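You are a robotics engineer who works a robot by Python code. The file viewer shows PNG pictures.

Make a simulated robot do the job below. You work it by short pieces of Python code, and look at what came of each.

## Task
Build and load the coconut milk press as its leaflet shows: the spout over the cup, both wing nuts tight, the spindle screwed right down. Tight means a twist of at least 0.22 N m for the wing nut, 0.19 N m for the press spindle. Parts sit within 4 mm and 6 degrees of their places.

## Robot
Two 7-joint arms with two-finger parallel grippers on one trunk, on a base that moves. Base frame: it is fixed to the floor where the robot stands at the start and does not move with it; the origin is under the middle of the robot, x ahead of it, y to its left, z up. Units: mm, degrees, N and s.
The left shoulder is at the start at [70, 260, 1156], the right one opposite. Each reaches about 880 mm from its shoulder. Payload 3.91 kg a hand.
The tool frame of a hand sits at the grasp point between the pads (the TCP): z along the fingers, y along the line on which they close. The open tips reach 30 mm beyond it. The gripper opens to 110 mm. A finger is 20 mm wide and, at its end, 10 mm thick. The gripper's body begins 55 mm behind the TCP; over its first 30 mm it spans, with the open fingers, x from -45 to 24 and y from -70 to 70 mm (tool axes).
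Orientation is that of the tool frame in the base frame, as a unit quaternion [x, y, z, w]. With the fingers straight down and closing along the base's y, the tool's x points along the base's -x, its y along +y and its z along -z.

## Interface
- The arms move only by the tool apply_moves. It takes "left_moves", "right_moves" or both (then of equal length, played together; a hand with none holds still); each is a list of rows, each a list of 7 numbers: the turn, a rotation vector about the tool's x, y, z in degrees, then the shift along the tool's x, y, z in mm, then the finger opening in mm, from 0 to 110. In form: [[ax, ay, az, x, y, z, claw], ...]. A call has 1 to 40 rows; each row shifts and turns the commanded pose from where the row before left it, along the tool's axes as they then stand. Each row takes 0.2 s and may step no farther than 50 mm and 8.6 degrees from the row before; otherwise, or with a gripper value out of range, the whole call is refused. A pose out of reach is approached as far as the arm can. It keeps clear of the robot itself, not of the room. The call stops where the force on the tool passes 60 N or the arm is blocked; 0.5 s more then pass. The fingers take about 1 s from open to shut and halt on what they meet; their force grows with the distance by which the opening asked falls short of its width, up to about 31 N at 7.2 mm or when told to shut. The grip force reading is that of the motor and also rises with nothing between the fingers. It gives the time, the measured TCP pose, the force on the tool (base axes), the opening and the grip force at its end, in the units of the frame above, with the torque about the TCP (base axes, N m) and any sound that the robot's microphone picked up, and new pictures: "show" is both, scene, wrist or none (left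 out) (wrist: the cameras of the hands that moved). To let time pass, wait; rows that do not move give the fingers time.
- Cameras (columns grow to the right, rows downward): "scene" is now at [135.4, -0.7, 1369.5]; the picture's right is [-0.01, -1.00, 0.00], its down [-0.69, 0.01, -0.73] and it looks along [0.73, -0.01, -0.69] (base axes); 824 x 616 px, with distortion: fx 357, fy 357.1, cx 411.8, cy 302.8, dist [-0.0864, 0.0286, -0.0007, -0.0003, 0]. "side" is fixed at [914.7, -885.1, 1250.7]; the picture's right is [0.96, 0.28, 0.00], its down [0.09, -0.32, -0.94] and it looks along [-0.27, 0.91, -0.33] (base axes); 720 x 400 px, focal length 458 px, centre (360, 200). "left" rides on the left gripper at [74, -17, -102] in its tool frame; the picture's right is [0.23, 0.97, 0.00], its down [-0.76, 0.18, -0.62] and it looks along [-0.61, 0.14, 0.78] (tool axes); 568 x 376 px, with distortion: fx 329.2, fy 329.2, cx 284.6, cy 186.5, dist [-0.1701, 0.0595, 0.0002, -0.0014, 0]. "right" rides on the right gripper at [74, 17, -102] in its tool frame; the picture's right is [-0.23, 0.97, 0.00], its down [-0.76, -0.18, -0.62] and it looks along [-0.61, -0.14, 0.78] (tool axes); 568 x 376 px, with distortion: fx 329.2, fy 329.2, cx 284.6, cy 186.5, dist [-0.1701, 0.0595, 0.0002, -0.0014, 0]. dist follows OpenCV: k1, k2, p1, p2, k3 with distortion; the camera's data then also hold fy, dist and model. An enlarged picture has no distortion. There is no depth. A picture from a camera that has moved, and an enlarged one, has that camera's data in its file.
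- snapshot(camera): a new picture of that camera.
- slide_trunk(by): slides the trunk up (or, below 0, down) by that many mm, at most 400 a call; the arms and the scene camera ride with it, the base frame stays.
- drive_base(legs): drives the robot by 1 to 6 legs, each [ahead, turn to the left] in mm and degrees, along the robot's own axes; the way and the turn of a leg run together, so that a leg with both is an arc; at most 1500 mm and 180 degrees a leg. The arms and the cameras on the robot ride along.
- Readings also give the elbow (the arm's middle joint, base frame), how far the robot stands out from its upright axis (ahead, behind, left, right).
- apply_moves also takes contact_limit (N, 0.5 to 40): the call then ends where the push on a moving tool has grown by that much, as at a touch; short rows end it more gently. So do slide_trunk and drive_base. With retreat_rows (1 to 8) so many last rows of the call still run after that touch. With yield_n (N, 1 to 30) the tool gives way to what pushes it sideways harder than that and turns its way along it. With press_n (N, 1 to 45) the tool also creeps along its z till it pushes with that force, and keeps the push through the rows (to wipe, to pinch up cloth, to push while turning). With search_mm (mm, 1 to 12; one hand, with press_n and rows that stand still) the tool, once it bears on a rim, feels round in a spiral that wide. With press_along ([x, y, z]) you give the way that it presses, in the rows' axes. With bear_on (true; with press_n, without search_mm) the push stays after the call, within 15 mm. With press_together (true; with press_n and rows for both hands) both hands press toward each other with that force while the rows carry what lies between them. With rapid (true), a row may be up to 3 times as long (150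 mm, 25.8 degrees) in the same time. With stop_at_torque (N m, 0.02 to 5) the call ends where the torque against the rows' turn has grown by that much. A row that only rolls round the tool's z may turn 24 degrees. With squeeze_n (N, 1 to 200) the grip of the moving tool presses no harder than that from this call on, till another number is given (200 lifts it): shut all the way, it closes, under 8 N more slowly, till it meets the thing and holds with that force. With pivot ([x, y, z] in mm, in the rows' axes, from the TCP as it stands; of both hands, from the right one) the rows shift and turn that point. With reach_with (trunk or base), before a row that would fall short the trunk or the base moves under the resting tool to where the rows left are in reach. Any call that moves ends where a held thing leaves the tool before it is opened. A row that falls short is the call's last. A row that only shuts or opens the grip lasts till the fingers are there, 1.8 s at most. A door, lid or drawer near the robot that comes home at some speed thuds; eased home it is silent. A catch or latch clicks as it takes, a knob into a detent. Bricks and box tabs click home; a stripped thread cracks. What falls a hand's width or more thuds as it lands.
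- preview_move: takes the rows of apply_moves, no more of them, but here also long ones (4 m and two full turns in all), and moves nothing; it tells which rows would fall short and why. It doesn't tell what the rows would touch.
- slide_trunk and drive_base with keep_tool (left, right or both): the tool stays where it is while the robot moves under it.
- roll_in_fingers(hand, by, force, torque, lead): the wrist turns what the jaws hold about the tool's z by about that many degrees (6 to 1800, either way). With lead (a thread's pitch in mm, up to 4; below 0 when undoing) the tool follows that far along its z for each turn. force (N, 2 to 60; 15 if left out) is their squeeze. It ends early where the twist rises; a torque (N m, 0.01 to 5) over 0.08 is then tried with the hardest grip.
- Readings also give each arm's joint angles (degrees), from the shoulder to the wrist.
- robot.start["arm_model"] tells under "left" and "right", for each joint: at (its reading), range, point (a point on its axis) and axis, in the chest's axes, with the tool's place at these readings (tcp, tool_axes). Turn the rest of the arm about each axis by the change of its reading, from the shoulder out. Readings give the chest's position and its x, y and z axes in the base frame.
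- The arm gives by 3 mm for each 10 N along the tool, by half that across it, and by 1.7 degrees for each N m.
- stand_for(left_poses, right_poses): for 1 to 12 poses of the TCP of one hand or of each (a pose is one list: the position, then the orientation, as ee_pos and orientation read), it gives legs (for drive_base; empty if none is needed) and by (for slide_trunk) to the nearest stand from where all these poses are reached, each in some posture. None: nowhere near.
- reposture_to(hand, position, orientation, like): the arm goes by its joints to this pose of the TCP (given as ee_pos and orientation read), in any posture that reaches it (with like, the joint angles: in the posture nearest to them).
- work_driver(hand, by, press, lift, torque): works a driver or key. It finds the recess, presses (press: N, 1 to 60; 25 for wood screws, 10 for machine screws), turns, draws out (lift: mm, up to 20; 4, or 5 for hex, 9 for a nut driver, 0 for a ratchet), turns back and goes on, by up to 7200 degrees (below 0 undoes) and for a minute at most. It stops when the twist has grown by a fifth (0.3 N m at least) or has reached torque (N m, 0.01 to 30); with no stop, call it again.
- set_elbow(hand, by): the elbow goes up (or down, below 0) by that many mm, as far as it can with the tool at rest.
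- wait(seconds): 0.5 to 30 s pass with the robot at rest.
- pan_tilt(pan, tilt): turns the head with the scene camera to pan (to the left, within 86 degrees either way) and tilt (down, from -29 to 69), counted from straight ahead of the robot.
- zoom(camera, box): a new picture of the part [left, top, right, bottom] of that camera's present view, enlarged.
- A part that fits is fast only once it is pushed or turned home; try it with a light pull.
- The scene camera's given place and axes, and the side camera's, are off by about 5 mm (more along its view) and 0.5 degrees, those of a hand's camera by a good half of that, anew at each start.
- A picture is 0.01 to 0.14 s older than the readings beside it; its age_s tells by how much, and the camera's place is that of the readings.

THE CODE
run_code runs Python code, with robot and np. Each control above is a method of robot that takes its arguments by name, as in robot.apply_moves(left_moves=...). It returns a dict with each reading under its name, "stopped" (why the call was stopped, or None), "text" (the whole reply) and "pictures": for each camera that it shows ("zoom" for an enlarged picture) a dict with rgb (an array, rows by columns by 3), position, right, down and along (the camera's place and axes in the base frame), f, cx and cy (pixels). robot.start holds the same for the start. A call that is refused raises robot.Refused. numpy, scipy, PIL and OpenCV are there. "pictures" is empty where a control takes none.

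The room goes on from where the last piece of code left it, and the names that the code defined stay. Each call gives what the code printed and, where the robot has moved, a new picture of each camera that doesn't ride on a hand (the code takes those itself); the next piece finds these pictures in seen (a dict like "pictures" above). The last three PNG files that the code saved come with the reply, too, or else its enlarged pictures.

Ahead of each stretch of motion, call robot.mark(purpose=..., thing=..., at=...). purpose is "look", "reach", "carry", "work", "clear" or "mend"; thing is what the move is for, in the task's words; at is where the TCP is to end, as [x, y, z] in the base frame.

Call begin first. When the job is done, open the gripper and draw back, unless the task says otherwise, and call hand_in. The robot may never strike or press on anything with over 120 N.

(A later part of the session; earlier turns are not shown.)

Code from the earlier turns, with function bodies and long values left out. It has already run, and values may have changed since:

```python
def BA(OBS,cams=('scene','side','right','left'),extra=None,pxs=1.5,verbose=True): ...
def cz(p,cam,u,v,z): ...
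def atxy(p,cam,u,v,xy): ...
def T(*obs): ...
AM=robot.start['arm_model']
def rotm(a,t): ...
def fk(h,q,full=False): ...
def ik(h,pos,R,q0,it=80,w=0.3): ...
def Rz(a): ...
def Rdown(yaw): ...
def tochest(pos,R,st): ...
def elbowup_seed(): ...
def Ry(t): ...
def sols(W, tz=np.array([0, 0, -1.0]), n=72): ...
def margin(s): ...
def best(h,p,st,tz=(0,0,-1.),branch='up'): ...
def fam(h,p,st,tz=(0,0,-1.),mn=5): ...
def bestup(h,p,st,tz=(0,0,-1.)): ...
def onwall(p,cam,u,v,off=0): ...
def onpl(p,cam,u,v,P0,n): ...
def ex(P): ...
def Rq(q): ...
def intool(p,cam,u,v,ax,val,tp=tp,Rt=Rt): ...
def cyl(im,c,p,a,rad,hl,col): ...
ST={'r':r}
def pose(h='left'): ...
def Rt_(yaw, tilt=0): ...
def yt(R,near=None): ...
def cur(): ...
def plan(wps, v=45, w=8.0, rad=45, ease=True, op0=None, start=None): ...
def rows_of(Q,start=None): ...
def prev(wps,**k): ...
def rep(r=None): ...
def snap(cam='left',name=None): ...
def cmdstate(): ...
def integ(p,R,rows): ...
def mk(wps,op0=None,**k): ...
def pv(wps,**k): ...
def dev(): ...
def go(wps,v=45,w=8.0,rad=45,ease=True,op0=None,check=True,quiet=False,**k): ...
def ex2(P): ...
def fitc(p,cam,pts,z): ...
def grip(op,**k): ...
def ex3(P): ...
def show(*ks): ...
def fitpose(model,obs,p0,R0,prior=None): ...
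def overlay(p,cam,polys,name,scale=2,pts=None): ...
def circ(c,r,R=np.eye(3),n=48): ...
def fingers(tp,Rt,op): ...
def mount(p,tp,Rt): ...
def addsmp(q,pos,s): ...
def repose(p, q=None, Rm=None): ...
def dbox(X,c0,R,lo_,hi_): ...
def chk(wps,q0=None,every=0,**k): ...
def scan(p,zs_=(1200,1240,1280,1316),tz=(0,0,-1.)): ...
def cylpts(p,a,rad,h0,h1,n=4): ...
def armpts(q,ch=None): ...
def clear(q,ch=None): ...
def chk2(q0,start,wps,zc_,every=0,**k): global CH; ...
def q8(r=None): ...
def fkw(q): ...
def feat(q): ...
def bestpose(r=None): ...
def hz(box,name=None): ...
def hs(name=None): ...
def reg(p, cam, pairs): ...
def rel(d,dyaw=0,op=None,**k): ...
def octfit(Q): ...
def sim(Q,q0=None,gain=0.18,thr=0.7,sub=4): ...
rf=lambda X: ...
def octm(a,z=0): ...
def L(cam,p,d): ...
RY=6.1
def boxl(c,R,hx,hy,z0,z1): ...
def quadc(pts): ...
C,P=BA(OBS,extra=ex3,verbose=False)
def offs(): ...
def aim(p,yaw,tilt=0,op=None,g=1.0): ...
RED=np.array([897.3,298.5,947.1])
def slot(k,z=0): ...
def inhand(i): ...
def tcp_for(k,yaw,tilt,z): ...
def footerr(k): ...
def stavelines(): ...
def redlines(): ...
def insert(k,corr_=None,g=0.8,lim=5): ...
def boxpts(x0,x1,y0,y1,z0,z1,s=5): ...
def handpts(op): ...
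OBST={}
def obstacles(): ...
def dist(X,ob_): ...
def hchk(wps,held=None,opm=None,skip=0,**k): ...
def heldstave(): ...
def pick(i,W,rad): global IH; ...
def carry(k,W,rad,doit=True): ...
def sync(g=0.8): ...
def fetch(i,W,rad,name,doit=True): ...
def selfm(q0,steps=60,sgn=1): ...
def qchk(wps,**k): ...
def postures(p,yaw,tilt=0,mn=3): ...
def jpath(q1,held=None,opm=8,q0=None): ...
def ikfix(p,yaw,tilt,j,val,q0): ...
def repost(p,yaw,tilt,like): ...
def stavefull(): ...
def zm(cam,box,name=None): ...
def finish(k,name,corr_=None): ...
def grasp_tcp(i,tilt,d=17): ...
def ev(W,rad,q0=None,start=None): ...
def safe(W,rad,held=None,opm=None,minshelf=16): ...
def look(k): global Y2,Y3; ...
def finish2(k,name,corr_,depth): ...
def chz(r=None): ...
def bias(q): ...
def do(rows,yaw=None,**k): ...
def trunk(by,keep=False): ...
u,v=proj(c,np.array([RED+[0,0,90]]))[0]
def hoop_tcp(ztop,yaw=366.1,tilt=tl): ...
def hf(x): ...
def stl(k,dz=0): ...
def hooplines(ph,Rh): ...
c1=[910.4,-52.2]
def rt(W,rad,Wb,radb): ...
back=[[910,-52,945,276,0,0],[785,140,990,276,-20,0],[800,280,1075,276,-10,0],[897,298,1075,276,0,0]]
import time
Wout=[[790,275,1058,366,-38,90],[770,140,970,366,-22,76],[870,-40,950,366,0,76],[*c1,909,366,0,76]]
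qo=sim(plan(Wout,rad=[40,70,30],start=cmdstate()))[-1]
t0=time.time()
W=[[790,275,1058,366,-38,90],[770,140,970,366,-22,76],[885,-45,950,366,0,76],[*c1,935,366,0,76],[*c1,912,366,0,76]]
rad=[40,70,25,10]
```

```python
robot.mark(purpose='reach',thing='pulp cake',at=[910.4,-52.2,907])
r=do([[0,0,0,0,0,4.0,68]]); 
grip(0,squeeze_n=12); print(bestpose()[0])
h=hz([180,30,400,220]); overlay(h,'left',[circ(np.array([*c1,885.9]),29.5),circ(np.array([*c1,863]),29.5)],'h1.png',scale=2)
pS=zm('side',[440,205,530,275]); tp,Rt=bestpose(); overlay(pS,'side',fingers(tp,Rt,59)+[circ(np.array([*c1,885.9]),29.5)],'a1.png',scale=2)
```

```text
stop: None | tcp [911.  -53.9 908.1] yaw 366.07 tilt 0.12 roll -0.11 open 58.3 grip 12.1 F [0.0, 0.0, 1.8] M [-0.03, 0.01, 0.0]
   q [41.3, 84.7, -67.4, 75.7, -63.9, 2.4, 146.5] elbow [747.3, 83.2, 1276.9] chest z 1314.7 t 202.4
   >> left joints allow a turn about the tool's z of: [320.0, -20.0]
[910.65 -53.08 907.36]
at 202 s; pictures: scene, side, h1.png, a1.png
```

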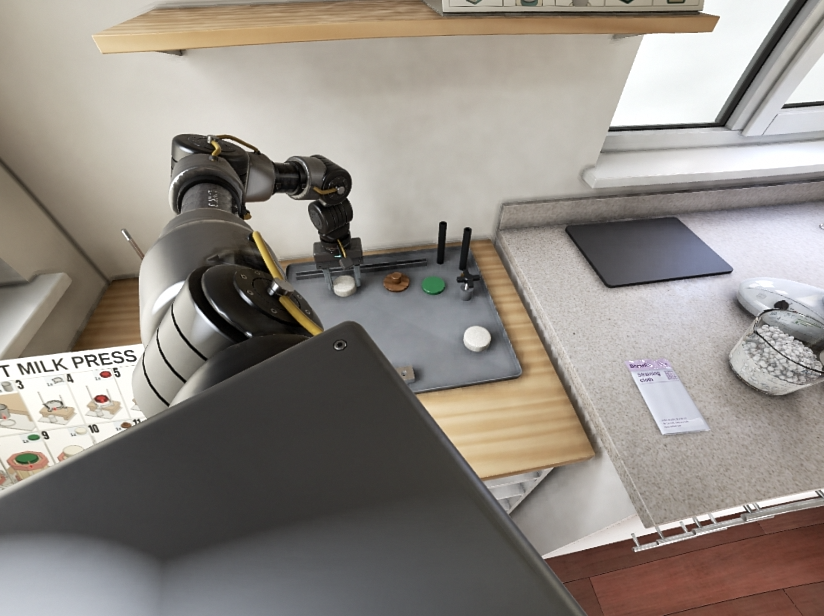

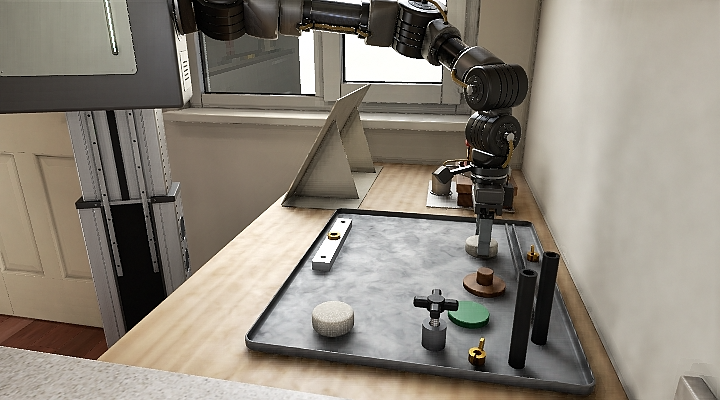

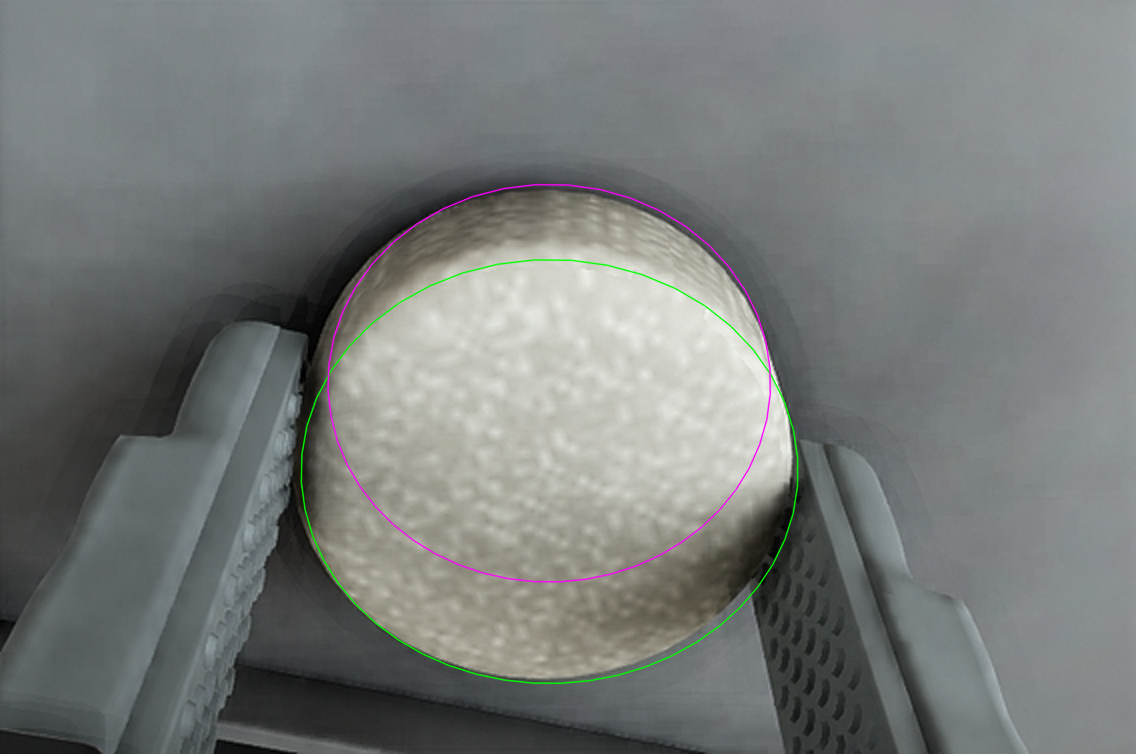

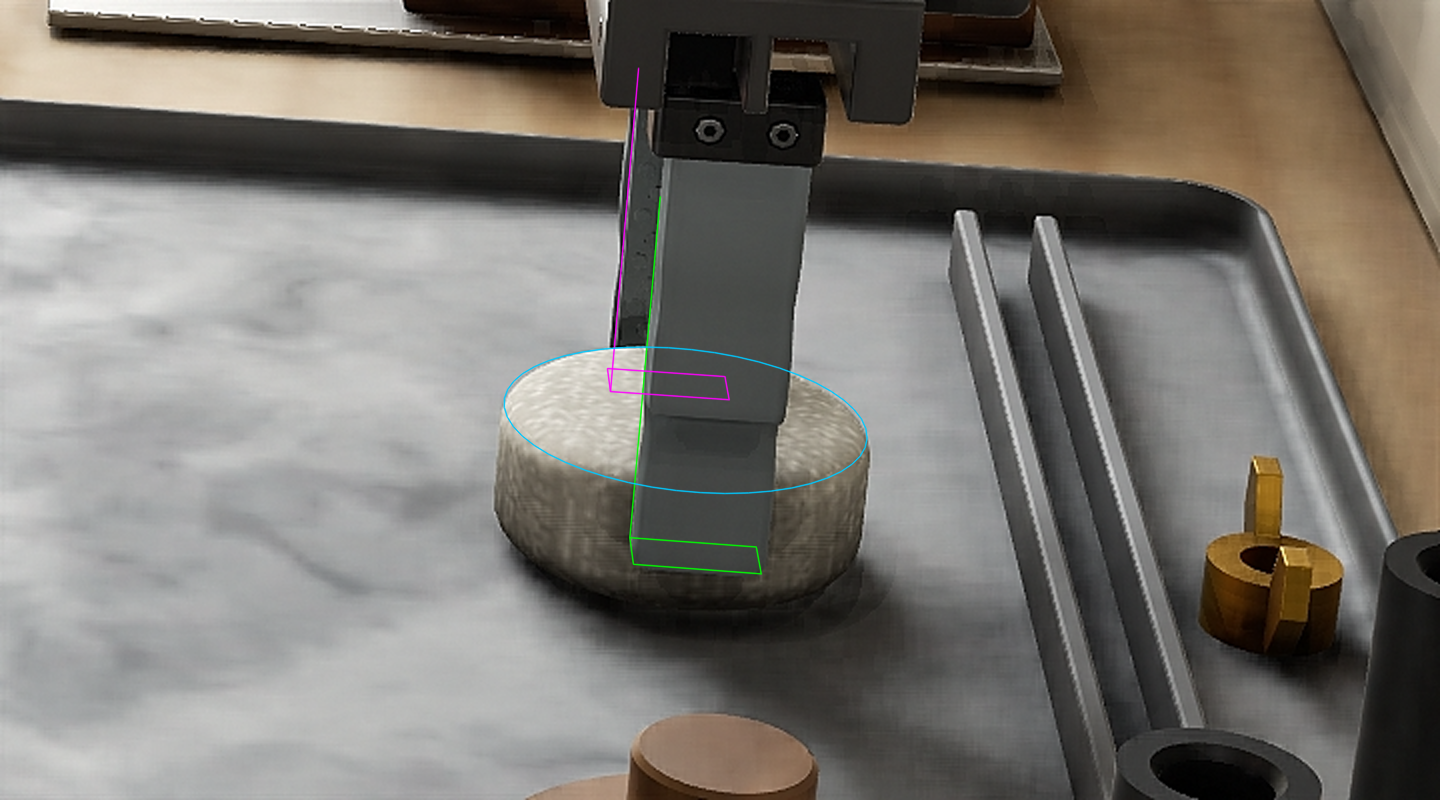

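```python
OBST['cup']=('cyl',np.array([792,286,917.]),30,917)
CK=cylpts(np.zeros(3),np.array([0,0,1.]),29.5,21.5,44.5)
e7=np.array([np.cos(np.radians(RY+315)),np.sin(np.radians(RY+315))])
C0=np.array([897.4,298.7]); t=C0-2.5*e7
W=[[908,-52,945,366,0,0],[790,130,975,366,0,0],[785,280,1078,366,0,0],[*t,1076,366,0,0],[*t,1068,366,0,0]]
rad=[20,70,40,8]
robot.mark(purpose='carry',thing='pulp cake',at=[897,299,1049])
if safe(W,rad,held=CK,opm=59):
    go(W,rad=rad); tp,Rt=bestpose(); print(offs(),tp,{k:int(x) for k,x in clear(ST['r']['left_joint angles']).items()})
    HL=hooplines(np.array([*C0,1017]),Rz(RY))[:2]
    ckl=[circ(tp+Rt@[0.3,0,z],29.5) for z in (21.5,44.4)]
    h=hz([140,0,440,200]); overlay(h,'left',ckl+HL,'h1.png',scale=2)
    pa=zm('side',[int(u-36),int(v-20),int(u+36),int(v+20)]); overlay(pa,'side',ckl+HL,'a1.png',scale=2)
```

```text
{'n': 14, 'err': np.float64(0.2), 'shelf': 30, 'leaf': 141, 'j1': (31, 42), 'j5': -66, 'q4': 60, 'end': [32, 114, -98, 60, -37, 46, 124]} 14 rows: every row is in reach
   hand: {'hoop': 21.0, 'st2': 24.9, 'st6': 24.9, 'held-hoop': 6.5, 'held-st0': 13.1, 'held-st1': 12.2, 'held-st2': 11.3, 'held-st3': 11.1, 'held-st4': 11.4, 'held-st5': 12.4, 'held-st6': 13.3, 'held-st7': 13.8}
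stop: None | tcp [ 895.1  299.3 1069.3] yaw 366.07 tilt 0.12 roll -0.11 open 58.3 grip 12.2 F [0.8, 0.3, -0.5] M [0.02, -0.03, 0.0]
   q [31.9, 113.8, -97.9, 60.3, -36.6, 45.7, 124.3] elbow [674.5, 178.6, 1421.4] chest z 1317.3 t 205.6
   >> left joints allow a turn about the tool's z of: [360.0, -80.0]
   meas-cmd [-0.35 -0.97  1.3 ] [-0.12, 0.11, 0.07] right [156.9, -519.4, 1364.6]
[-0.15 -1.35  0.46] [ 895.3   298.92 1068.46] {'shelf': 29, 'bracket': 57, 'leaflet': 190, 'wall': 83}
at 206 s; pictures: scene, side, h1.png, a1.png
```

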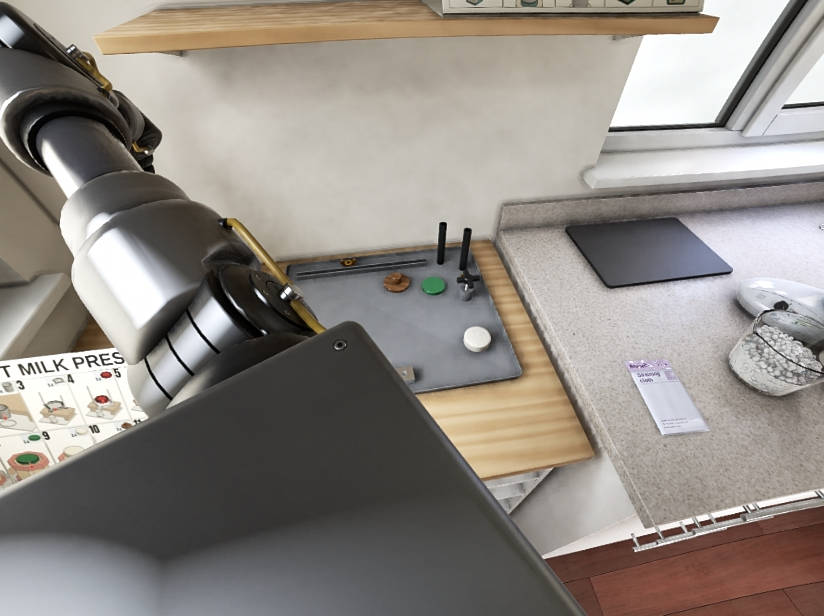

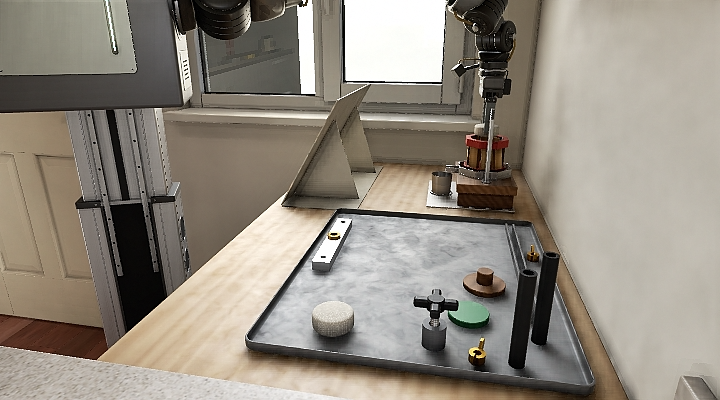

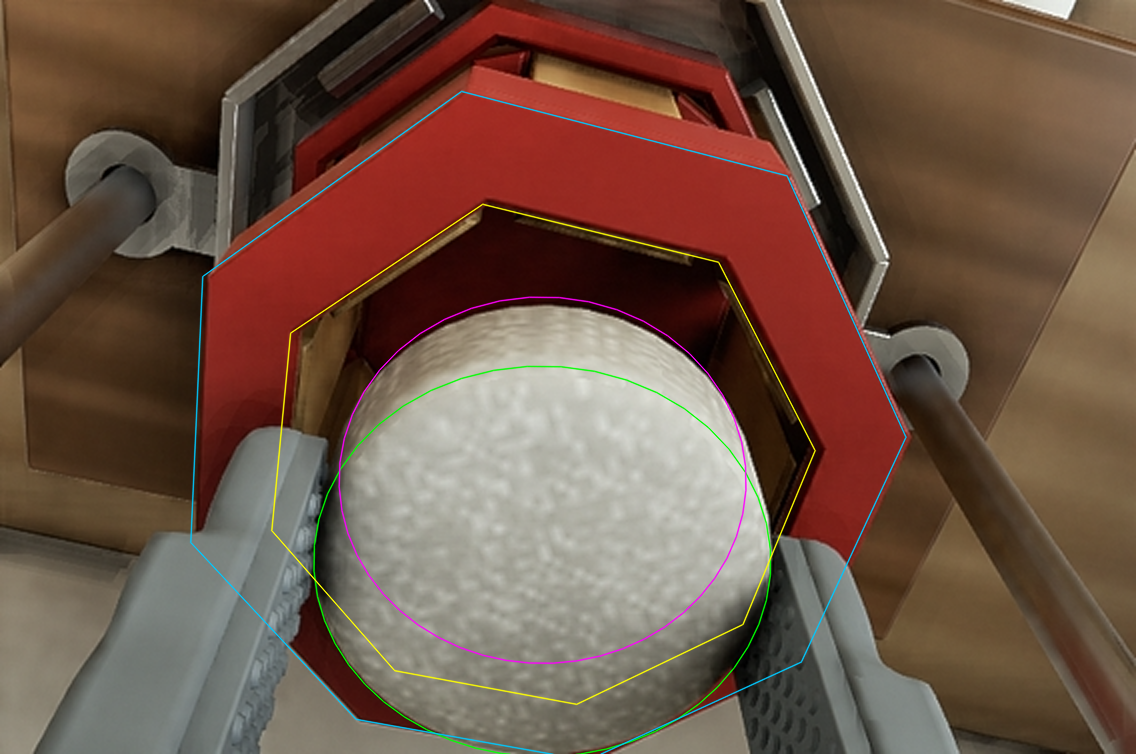

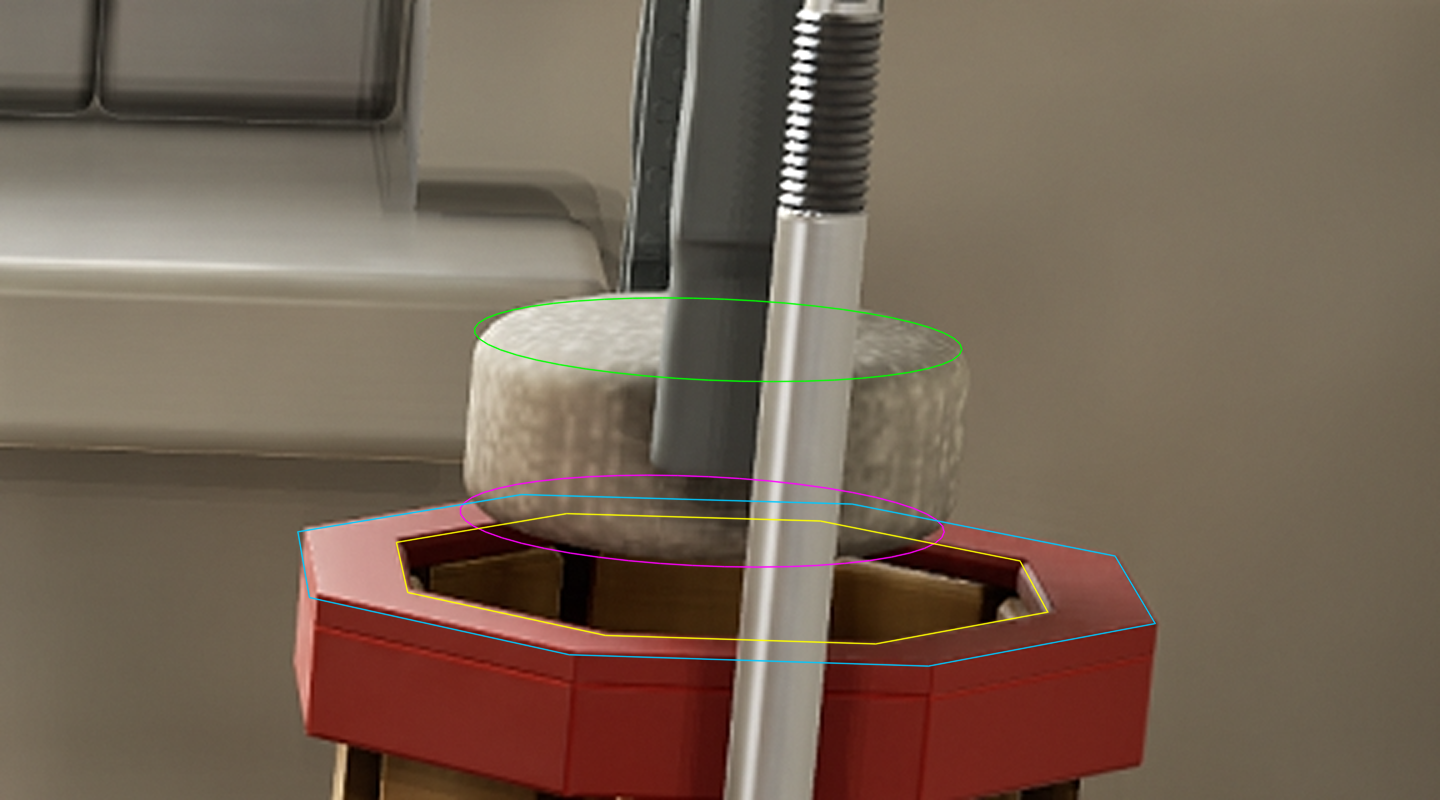

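```python
r=go([rel([-0.4,1.3,-5]),rel([-0.4,1.3,-19])],v=5,ease=False,rad=1,contact_limit=3)
tp,Rt=bestpose(); print(offs(),tp)
ckl=[circ(tp+Rt@[0.3,0,z],29.5) for z in (21.5,44.4)]
h=hz([140,0,440,200]); overlay(h,'left',ckl+HL,'h1.png',scale=2)
pa=zm('side',[int(u-40),int(v-8),int(u+40),int(v+37)]); overlay(pa,'side',ckl[:1]+HL,'a1.png',scale=2)
```

```text
stop: None | tcp [ 894.9  299.9 1048.5] yaw 366.07 tilt 0.12 roll -0.11 open 58.3 grip 12.0 F [0.3, -0.2, -0.3] M [0.02, 0.0, 0.0]
   q [34.8, 112.2, -101.0, 59.6, -35.5, 44.6, 124.7] elbow [675.4, 178.2, 1406.7] chest z 1317.2 t 206.8
   >> left joints allow a turn about the tool's z of: [360.0, -90.0]
   meas-cmd [-0.15 -1.67 -0.5 ] [-0.12, 0.11, 0.07] right [157.1, -519.5, 1364.5]
[-0.3  -1.61  0.62] [ 894.75  299.96 1049.62]
at 207 s; pictures: scene, side, h1.png, a1.png
```

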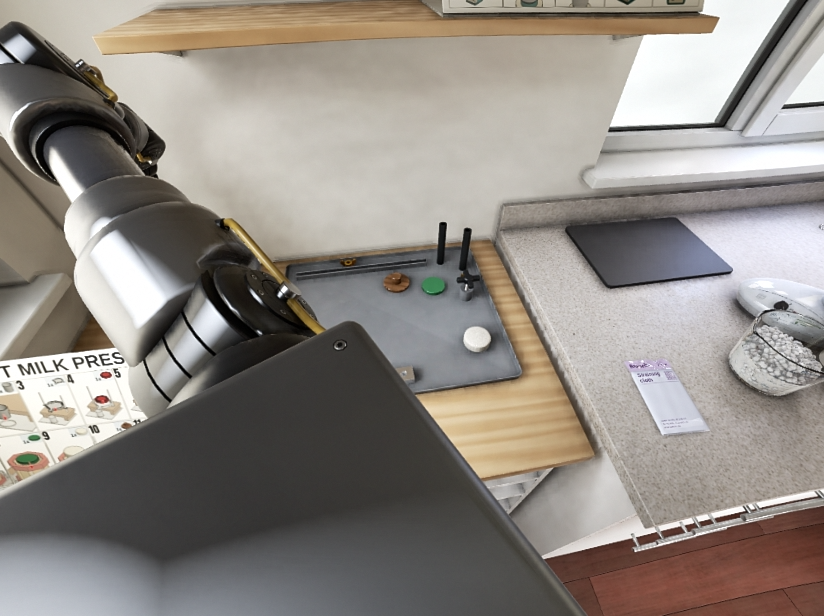

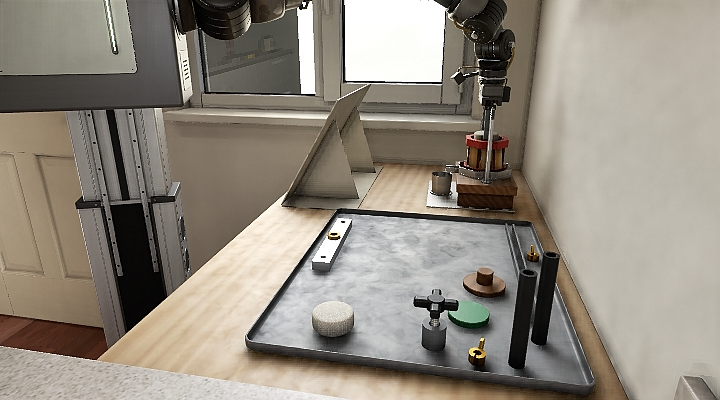

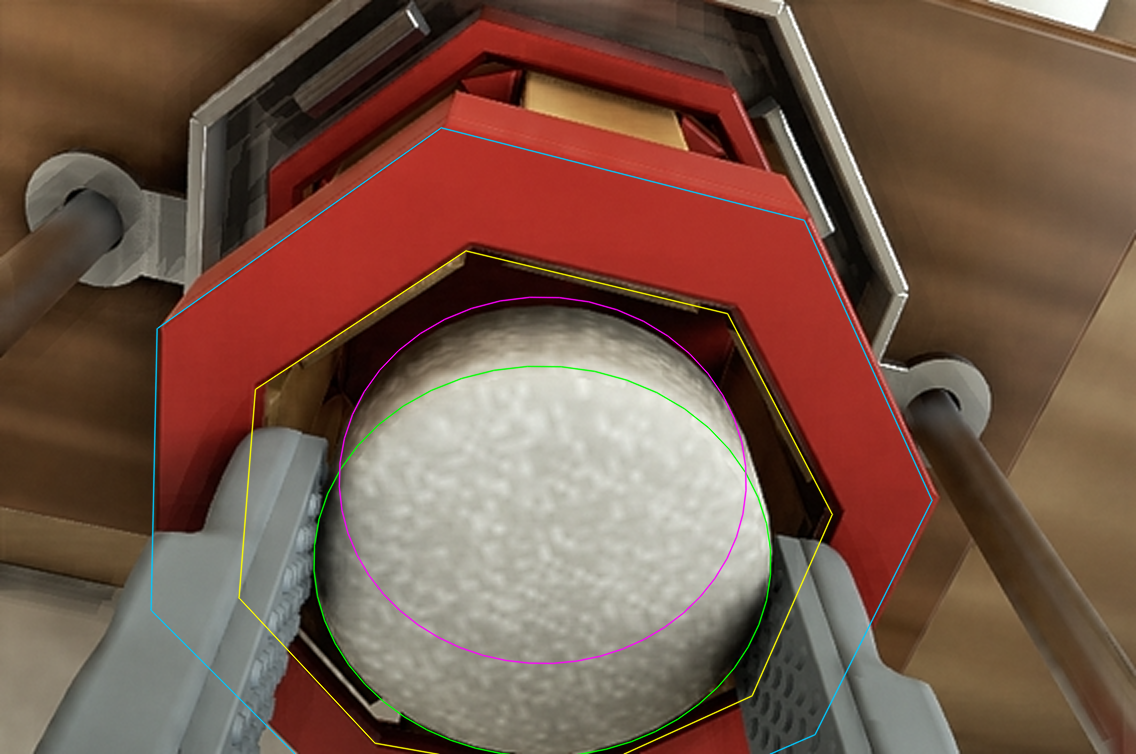

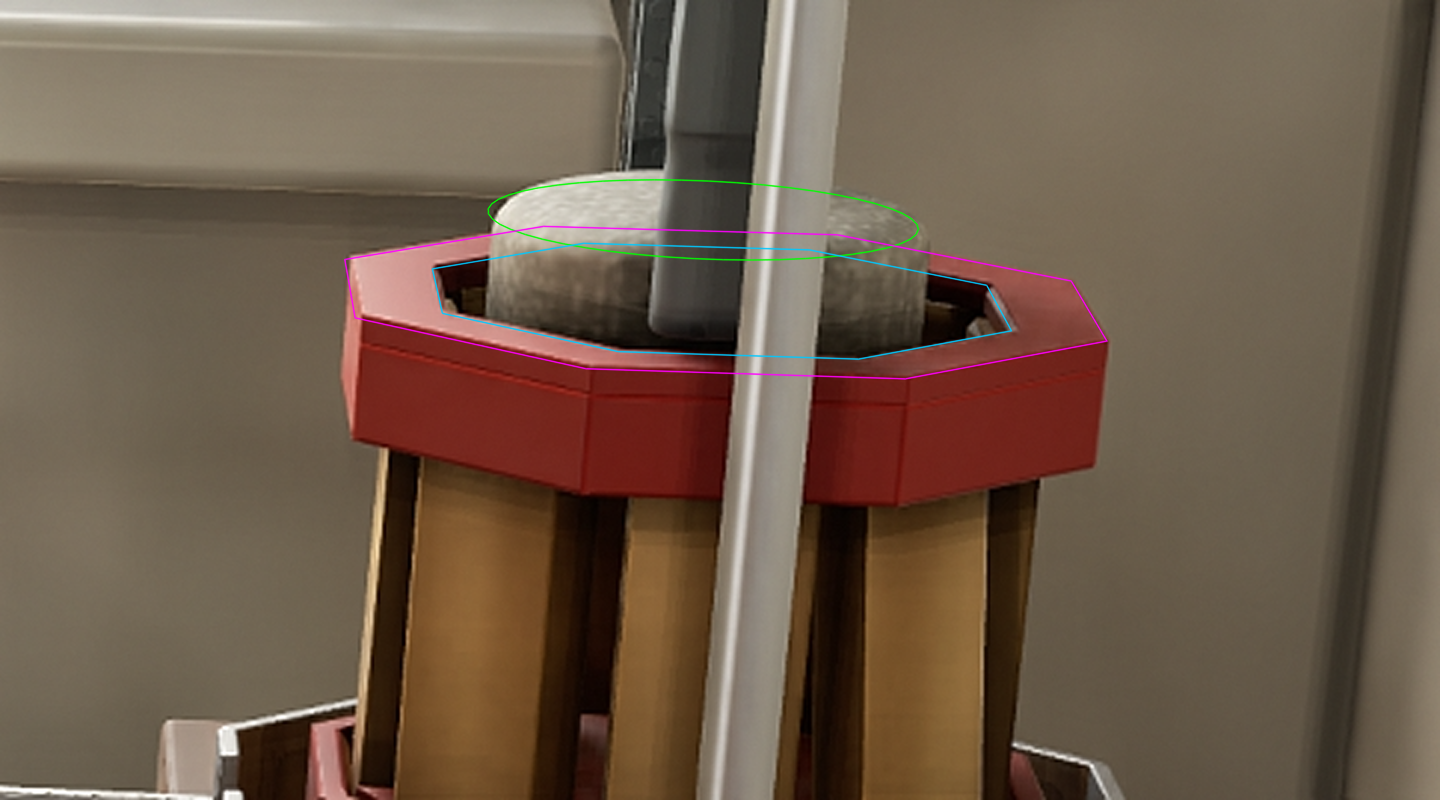

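```python
robot.mark(purpose='mend',thing='leaning stave',at=[901.5,295,1049.5])
r=go([rel([*(8.3*e7),0])],v=2.8,ease=False,rad=1,contact_limit=3)
tp,Rt=bestpose(); print(offs(),tp)
ckl=[circ(tp+Rt@[0.3,0,z],29.5) for z in (21.5,44.4)]
h=hz([140,0,440,200]); overlay(h,'left',ckl+HL,'h1.png',scale=2)
pa=zm('side',[int(u-40),int(v-3),int(u+40),int(v+42)])
def stave_edges(k):
    R=Rz(RY+45*k); return [np.array([slot(k)+R@[a*4.5,b*12.5,z] for z in (0,52)]) for a,b in ((1,1),(1,-1),(-1,-1))]
overlay(pa,'side',stave_edges(7)+HL,'a1.png',scale=2)
```

```text
stop: None | tcp [ 901.6  294.7 1049.7] yaw 366.07 tilt 0.12 roll -0.11 open 58.5 grip 11.6 F [0.5, -0.1, 0.3] M [-0.01, 0.01, -0.02]
   q [33.4, 111.3, -99.4, 58.4, -36.2, 45.1, 124.7] elbow [679.5, 180.4, 1403.5] chest z 1317.2 t 207.8
   >> left joints allow a turn about the tool's z of: [360.0, -90.0]
   meas-cmd [ 0.09 -1.66  0.7 ] [-0.12, 0.11, 0.07] right [156.9, -519.7, 1364.4]
[-0.37 -0.91  0.85] [ 901.15  295.44 1049.85]
at 208 s; pictures: scene, side, h1.png, a1.png
```

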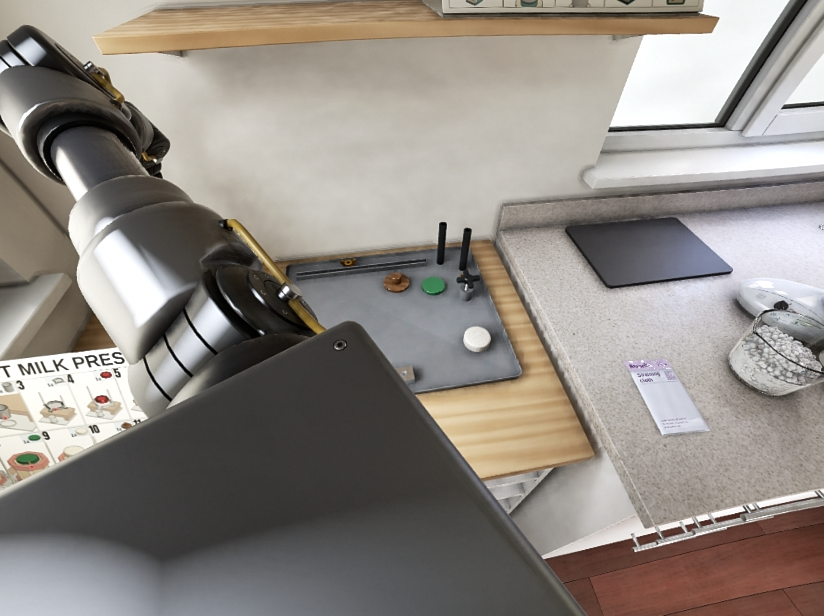

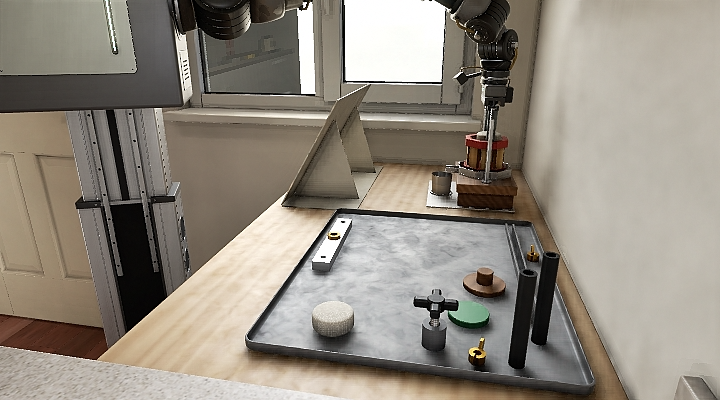

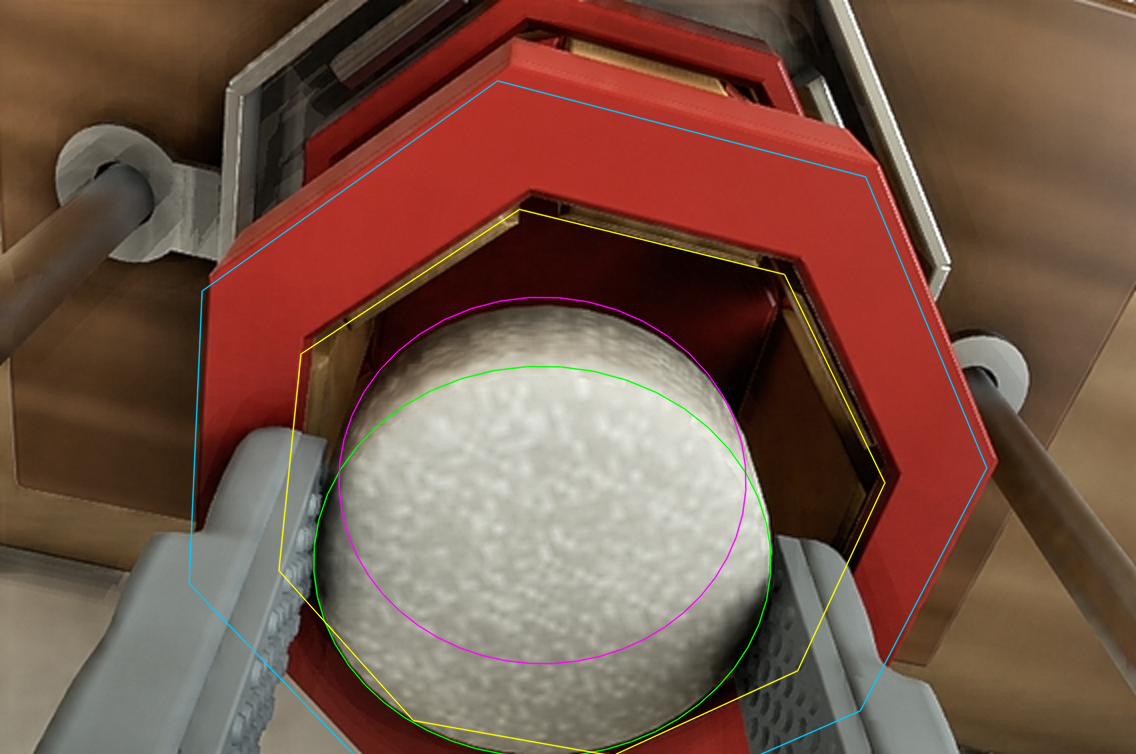

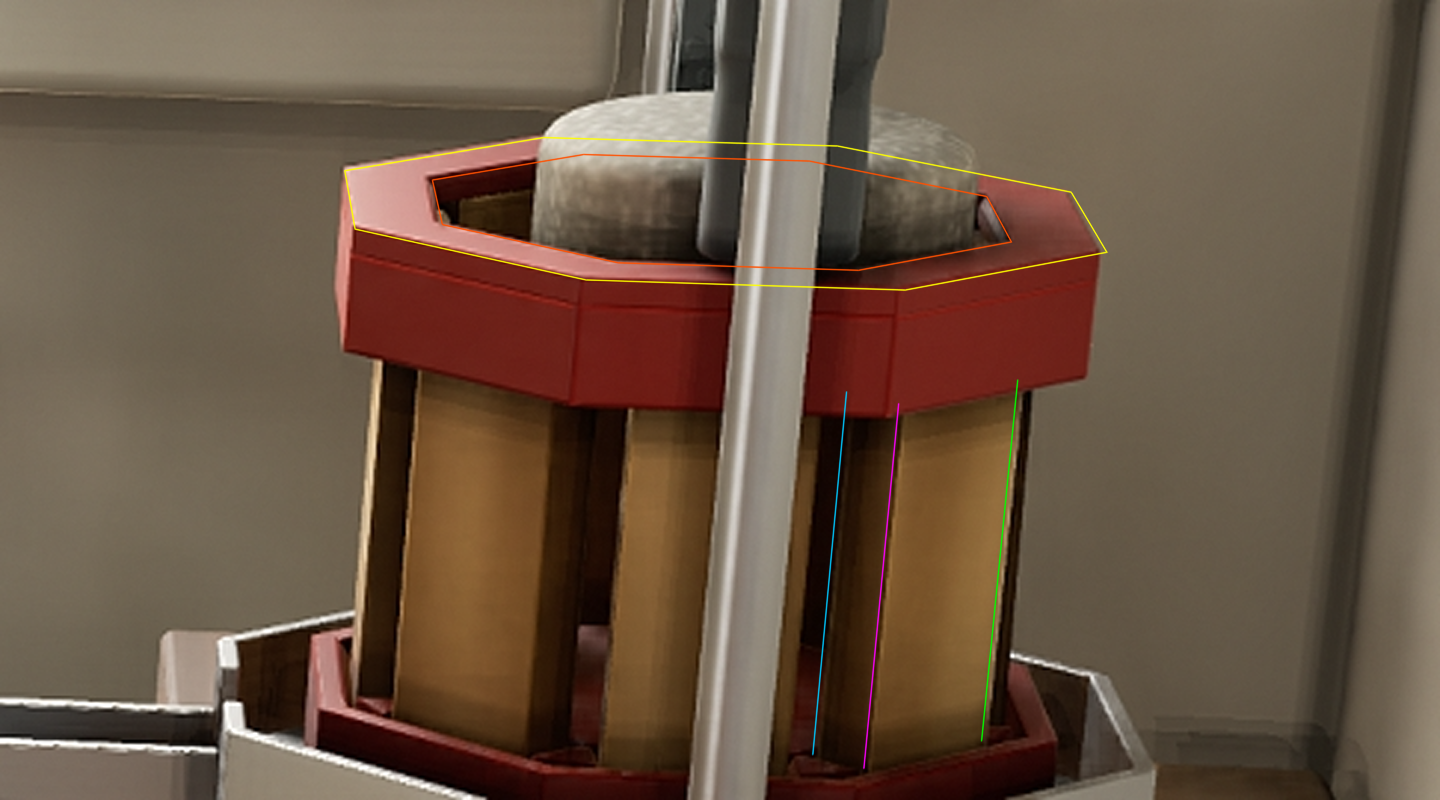

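```python
robot.mark(purpose='carry',thing='pulp cake',at=[897,299,1049])
r=go([rel([*(-6.0*e7),-0.5])],v=6,ease=False,rad=1)
tp,Rt=bestpose(); print(offs(),tp)
ckl=[circ(tp+Rt@[0.3,0,z],29.5) for z in (21.5,44.4)]
def cagelines(z=1012): return [np.array([slot(k,z-RED[2])+Rz(RY+45*k)@[-4.5,b*12.5,0] for b in (-1,1)]) for k in range(8)]
h=hz([140,0,440,200]); overlay(h,'left',ckl+HL+cagelines()+[circ(np.array([*P['rodN'][:2],929]),5),circ(np.array([*P['rodF'][:2],929]),5)],'h1.png',scale=2)
pa=zm('side',[int(u-40),int(v-3),int(u+40),int(v+42)])
overlay(pa,'side',stave_edges(7)+HL+[circ(np.array([*C0,1025]),30)],'a1.png',scale=2)
```

```text
stop: None | tcp [ 896.9  298.9 1048.9] yaw 366.07 tilt 0.01 roll -0.11 open 58.5 grip 11.9 F [-0.5, 0.0, -1.2] M [0.05, 0.01, 0.01]
   q [34.5, 111.9, -100.5, 59.1, -35.8, 44.7, 124.6] elbow [680.4, 180.6, 1404.8] chest z 1317.2 t 208.7
   >> left joints allow a turn about the tool's z of: [360.0, -90.0]
   meas-cmd [ 0.06 -1.23  0.4 ] [-0.11, -0.01, 0.07] right [156.7, -519.5, 1364.5]
[ 0.66 -1.37  1.01] [ 897.51  298.76 1049.51]
at 209 s; pictures: scene, side, h1.png, a1.png
```

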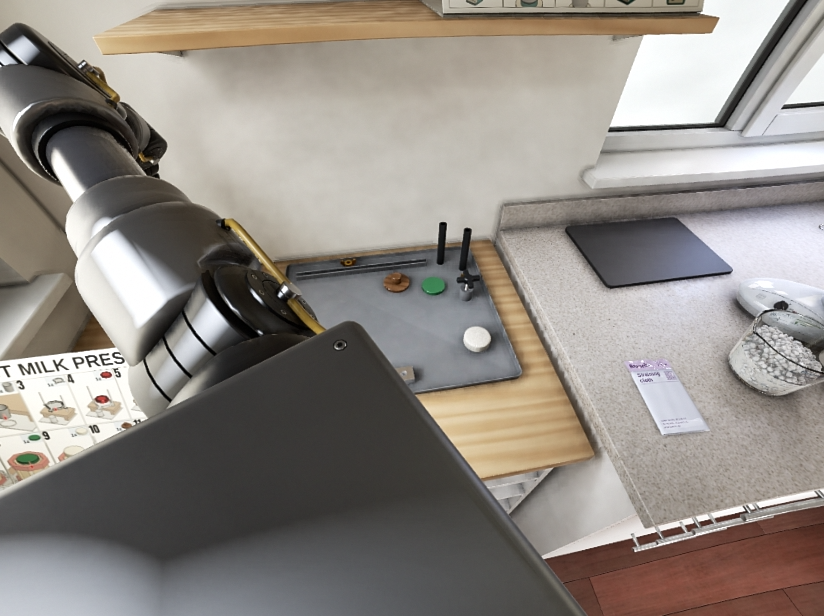

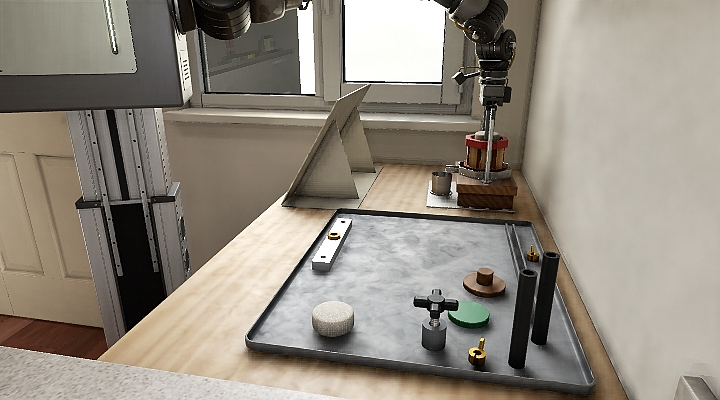

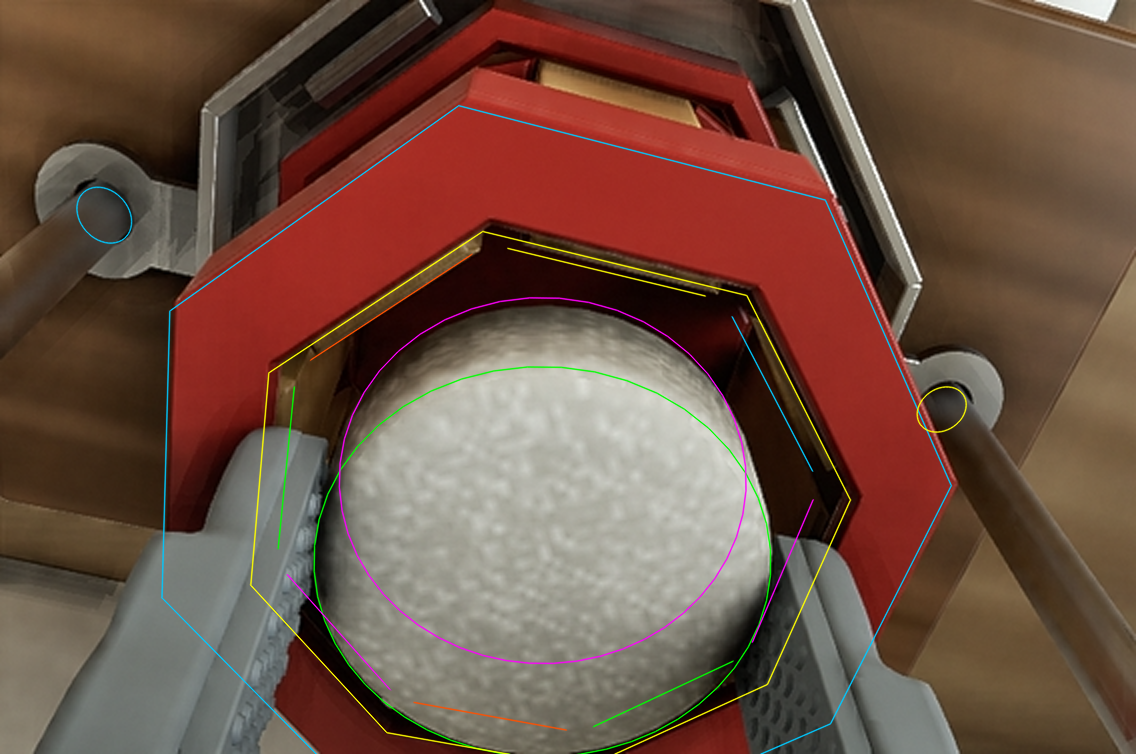

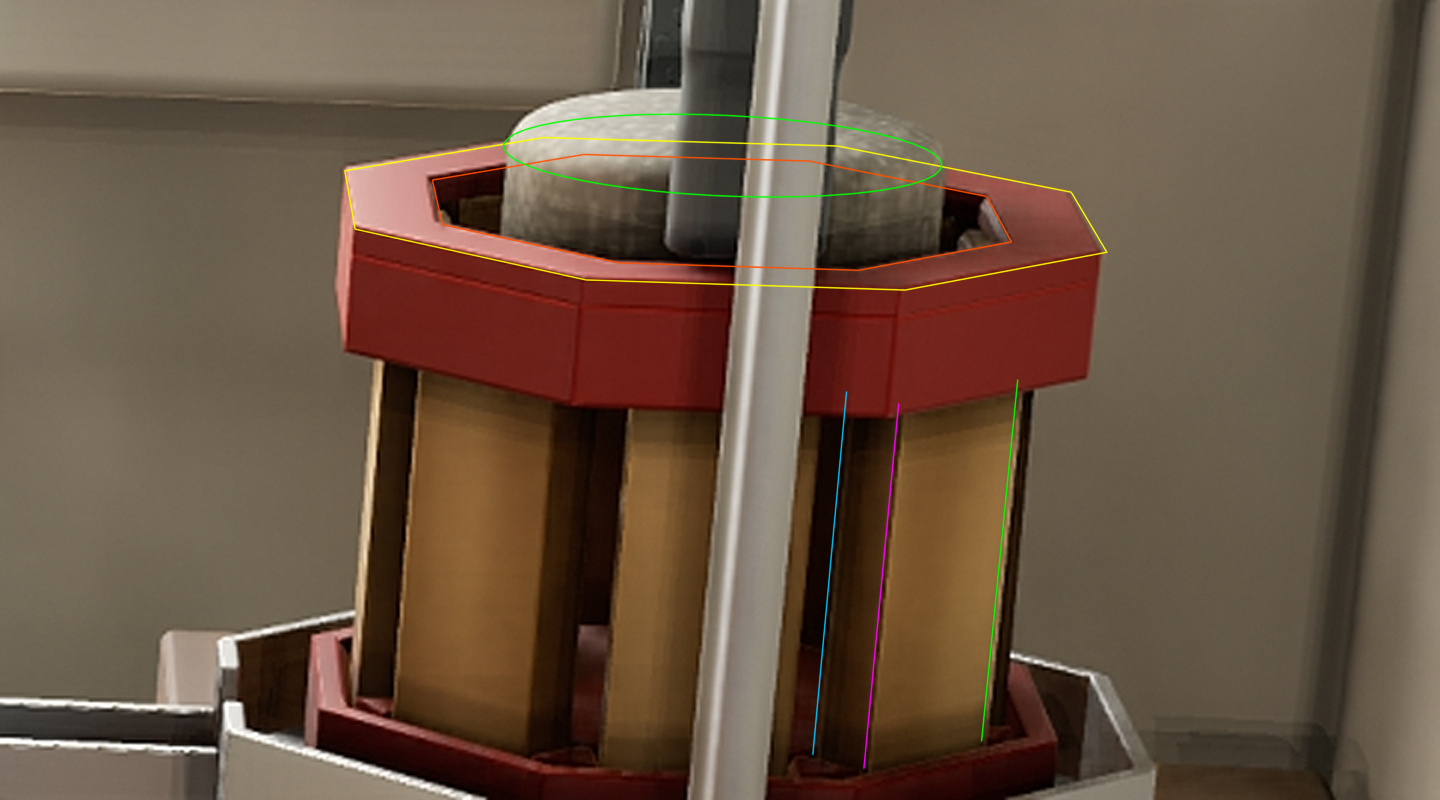

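```python
robot.mark(purpose='clear',thing='pulp cake',at=[897,299,1049])
grip(76)
ck=lambda z,r_=29.5:[circ(np.array([*C0,z]),r_)]
h=hz([140,0,440,200],'h0.png'); overlay(h,'left',ck(970)+ck(947)+HL+cagelines(970),'h1.png',scale=2)
pa=zm('side',[int(u-40),int(v-3),int(u+40),int(v+42)],'a1.png')
```

```text
stop: None | tcp [ 896.5  299.1 1049.2] yaw 366.07 tilt 0.12 roll -0.11 open 75.6 grip 0.1 F [-0.5, 0.4, -0.4] M [-0.01, -0.01, 0.02]
   q [34.5, 111.9, -100.6, 59.2, -35.8, 44.7, 124.6] elbow [680.4, 180.6, 1404.8] chest z 1317.2 t 209.5
   >> left joints allow a turn about the tool's z of: [360.0, -90.0]
at 210 s; pictures: scene, side, h0.png, h1.png, a1.png
```

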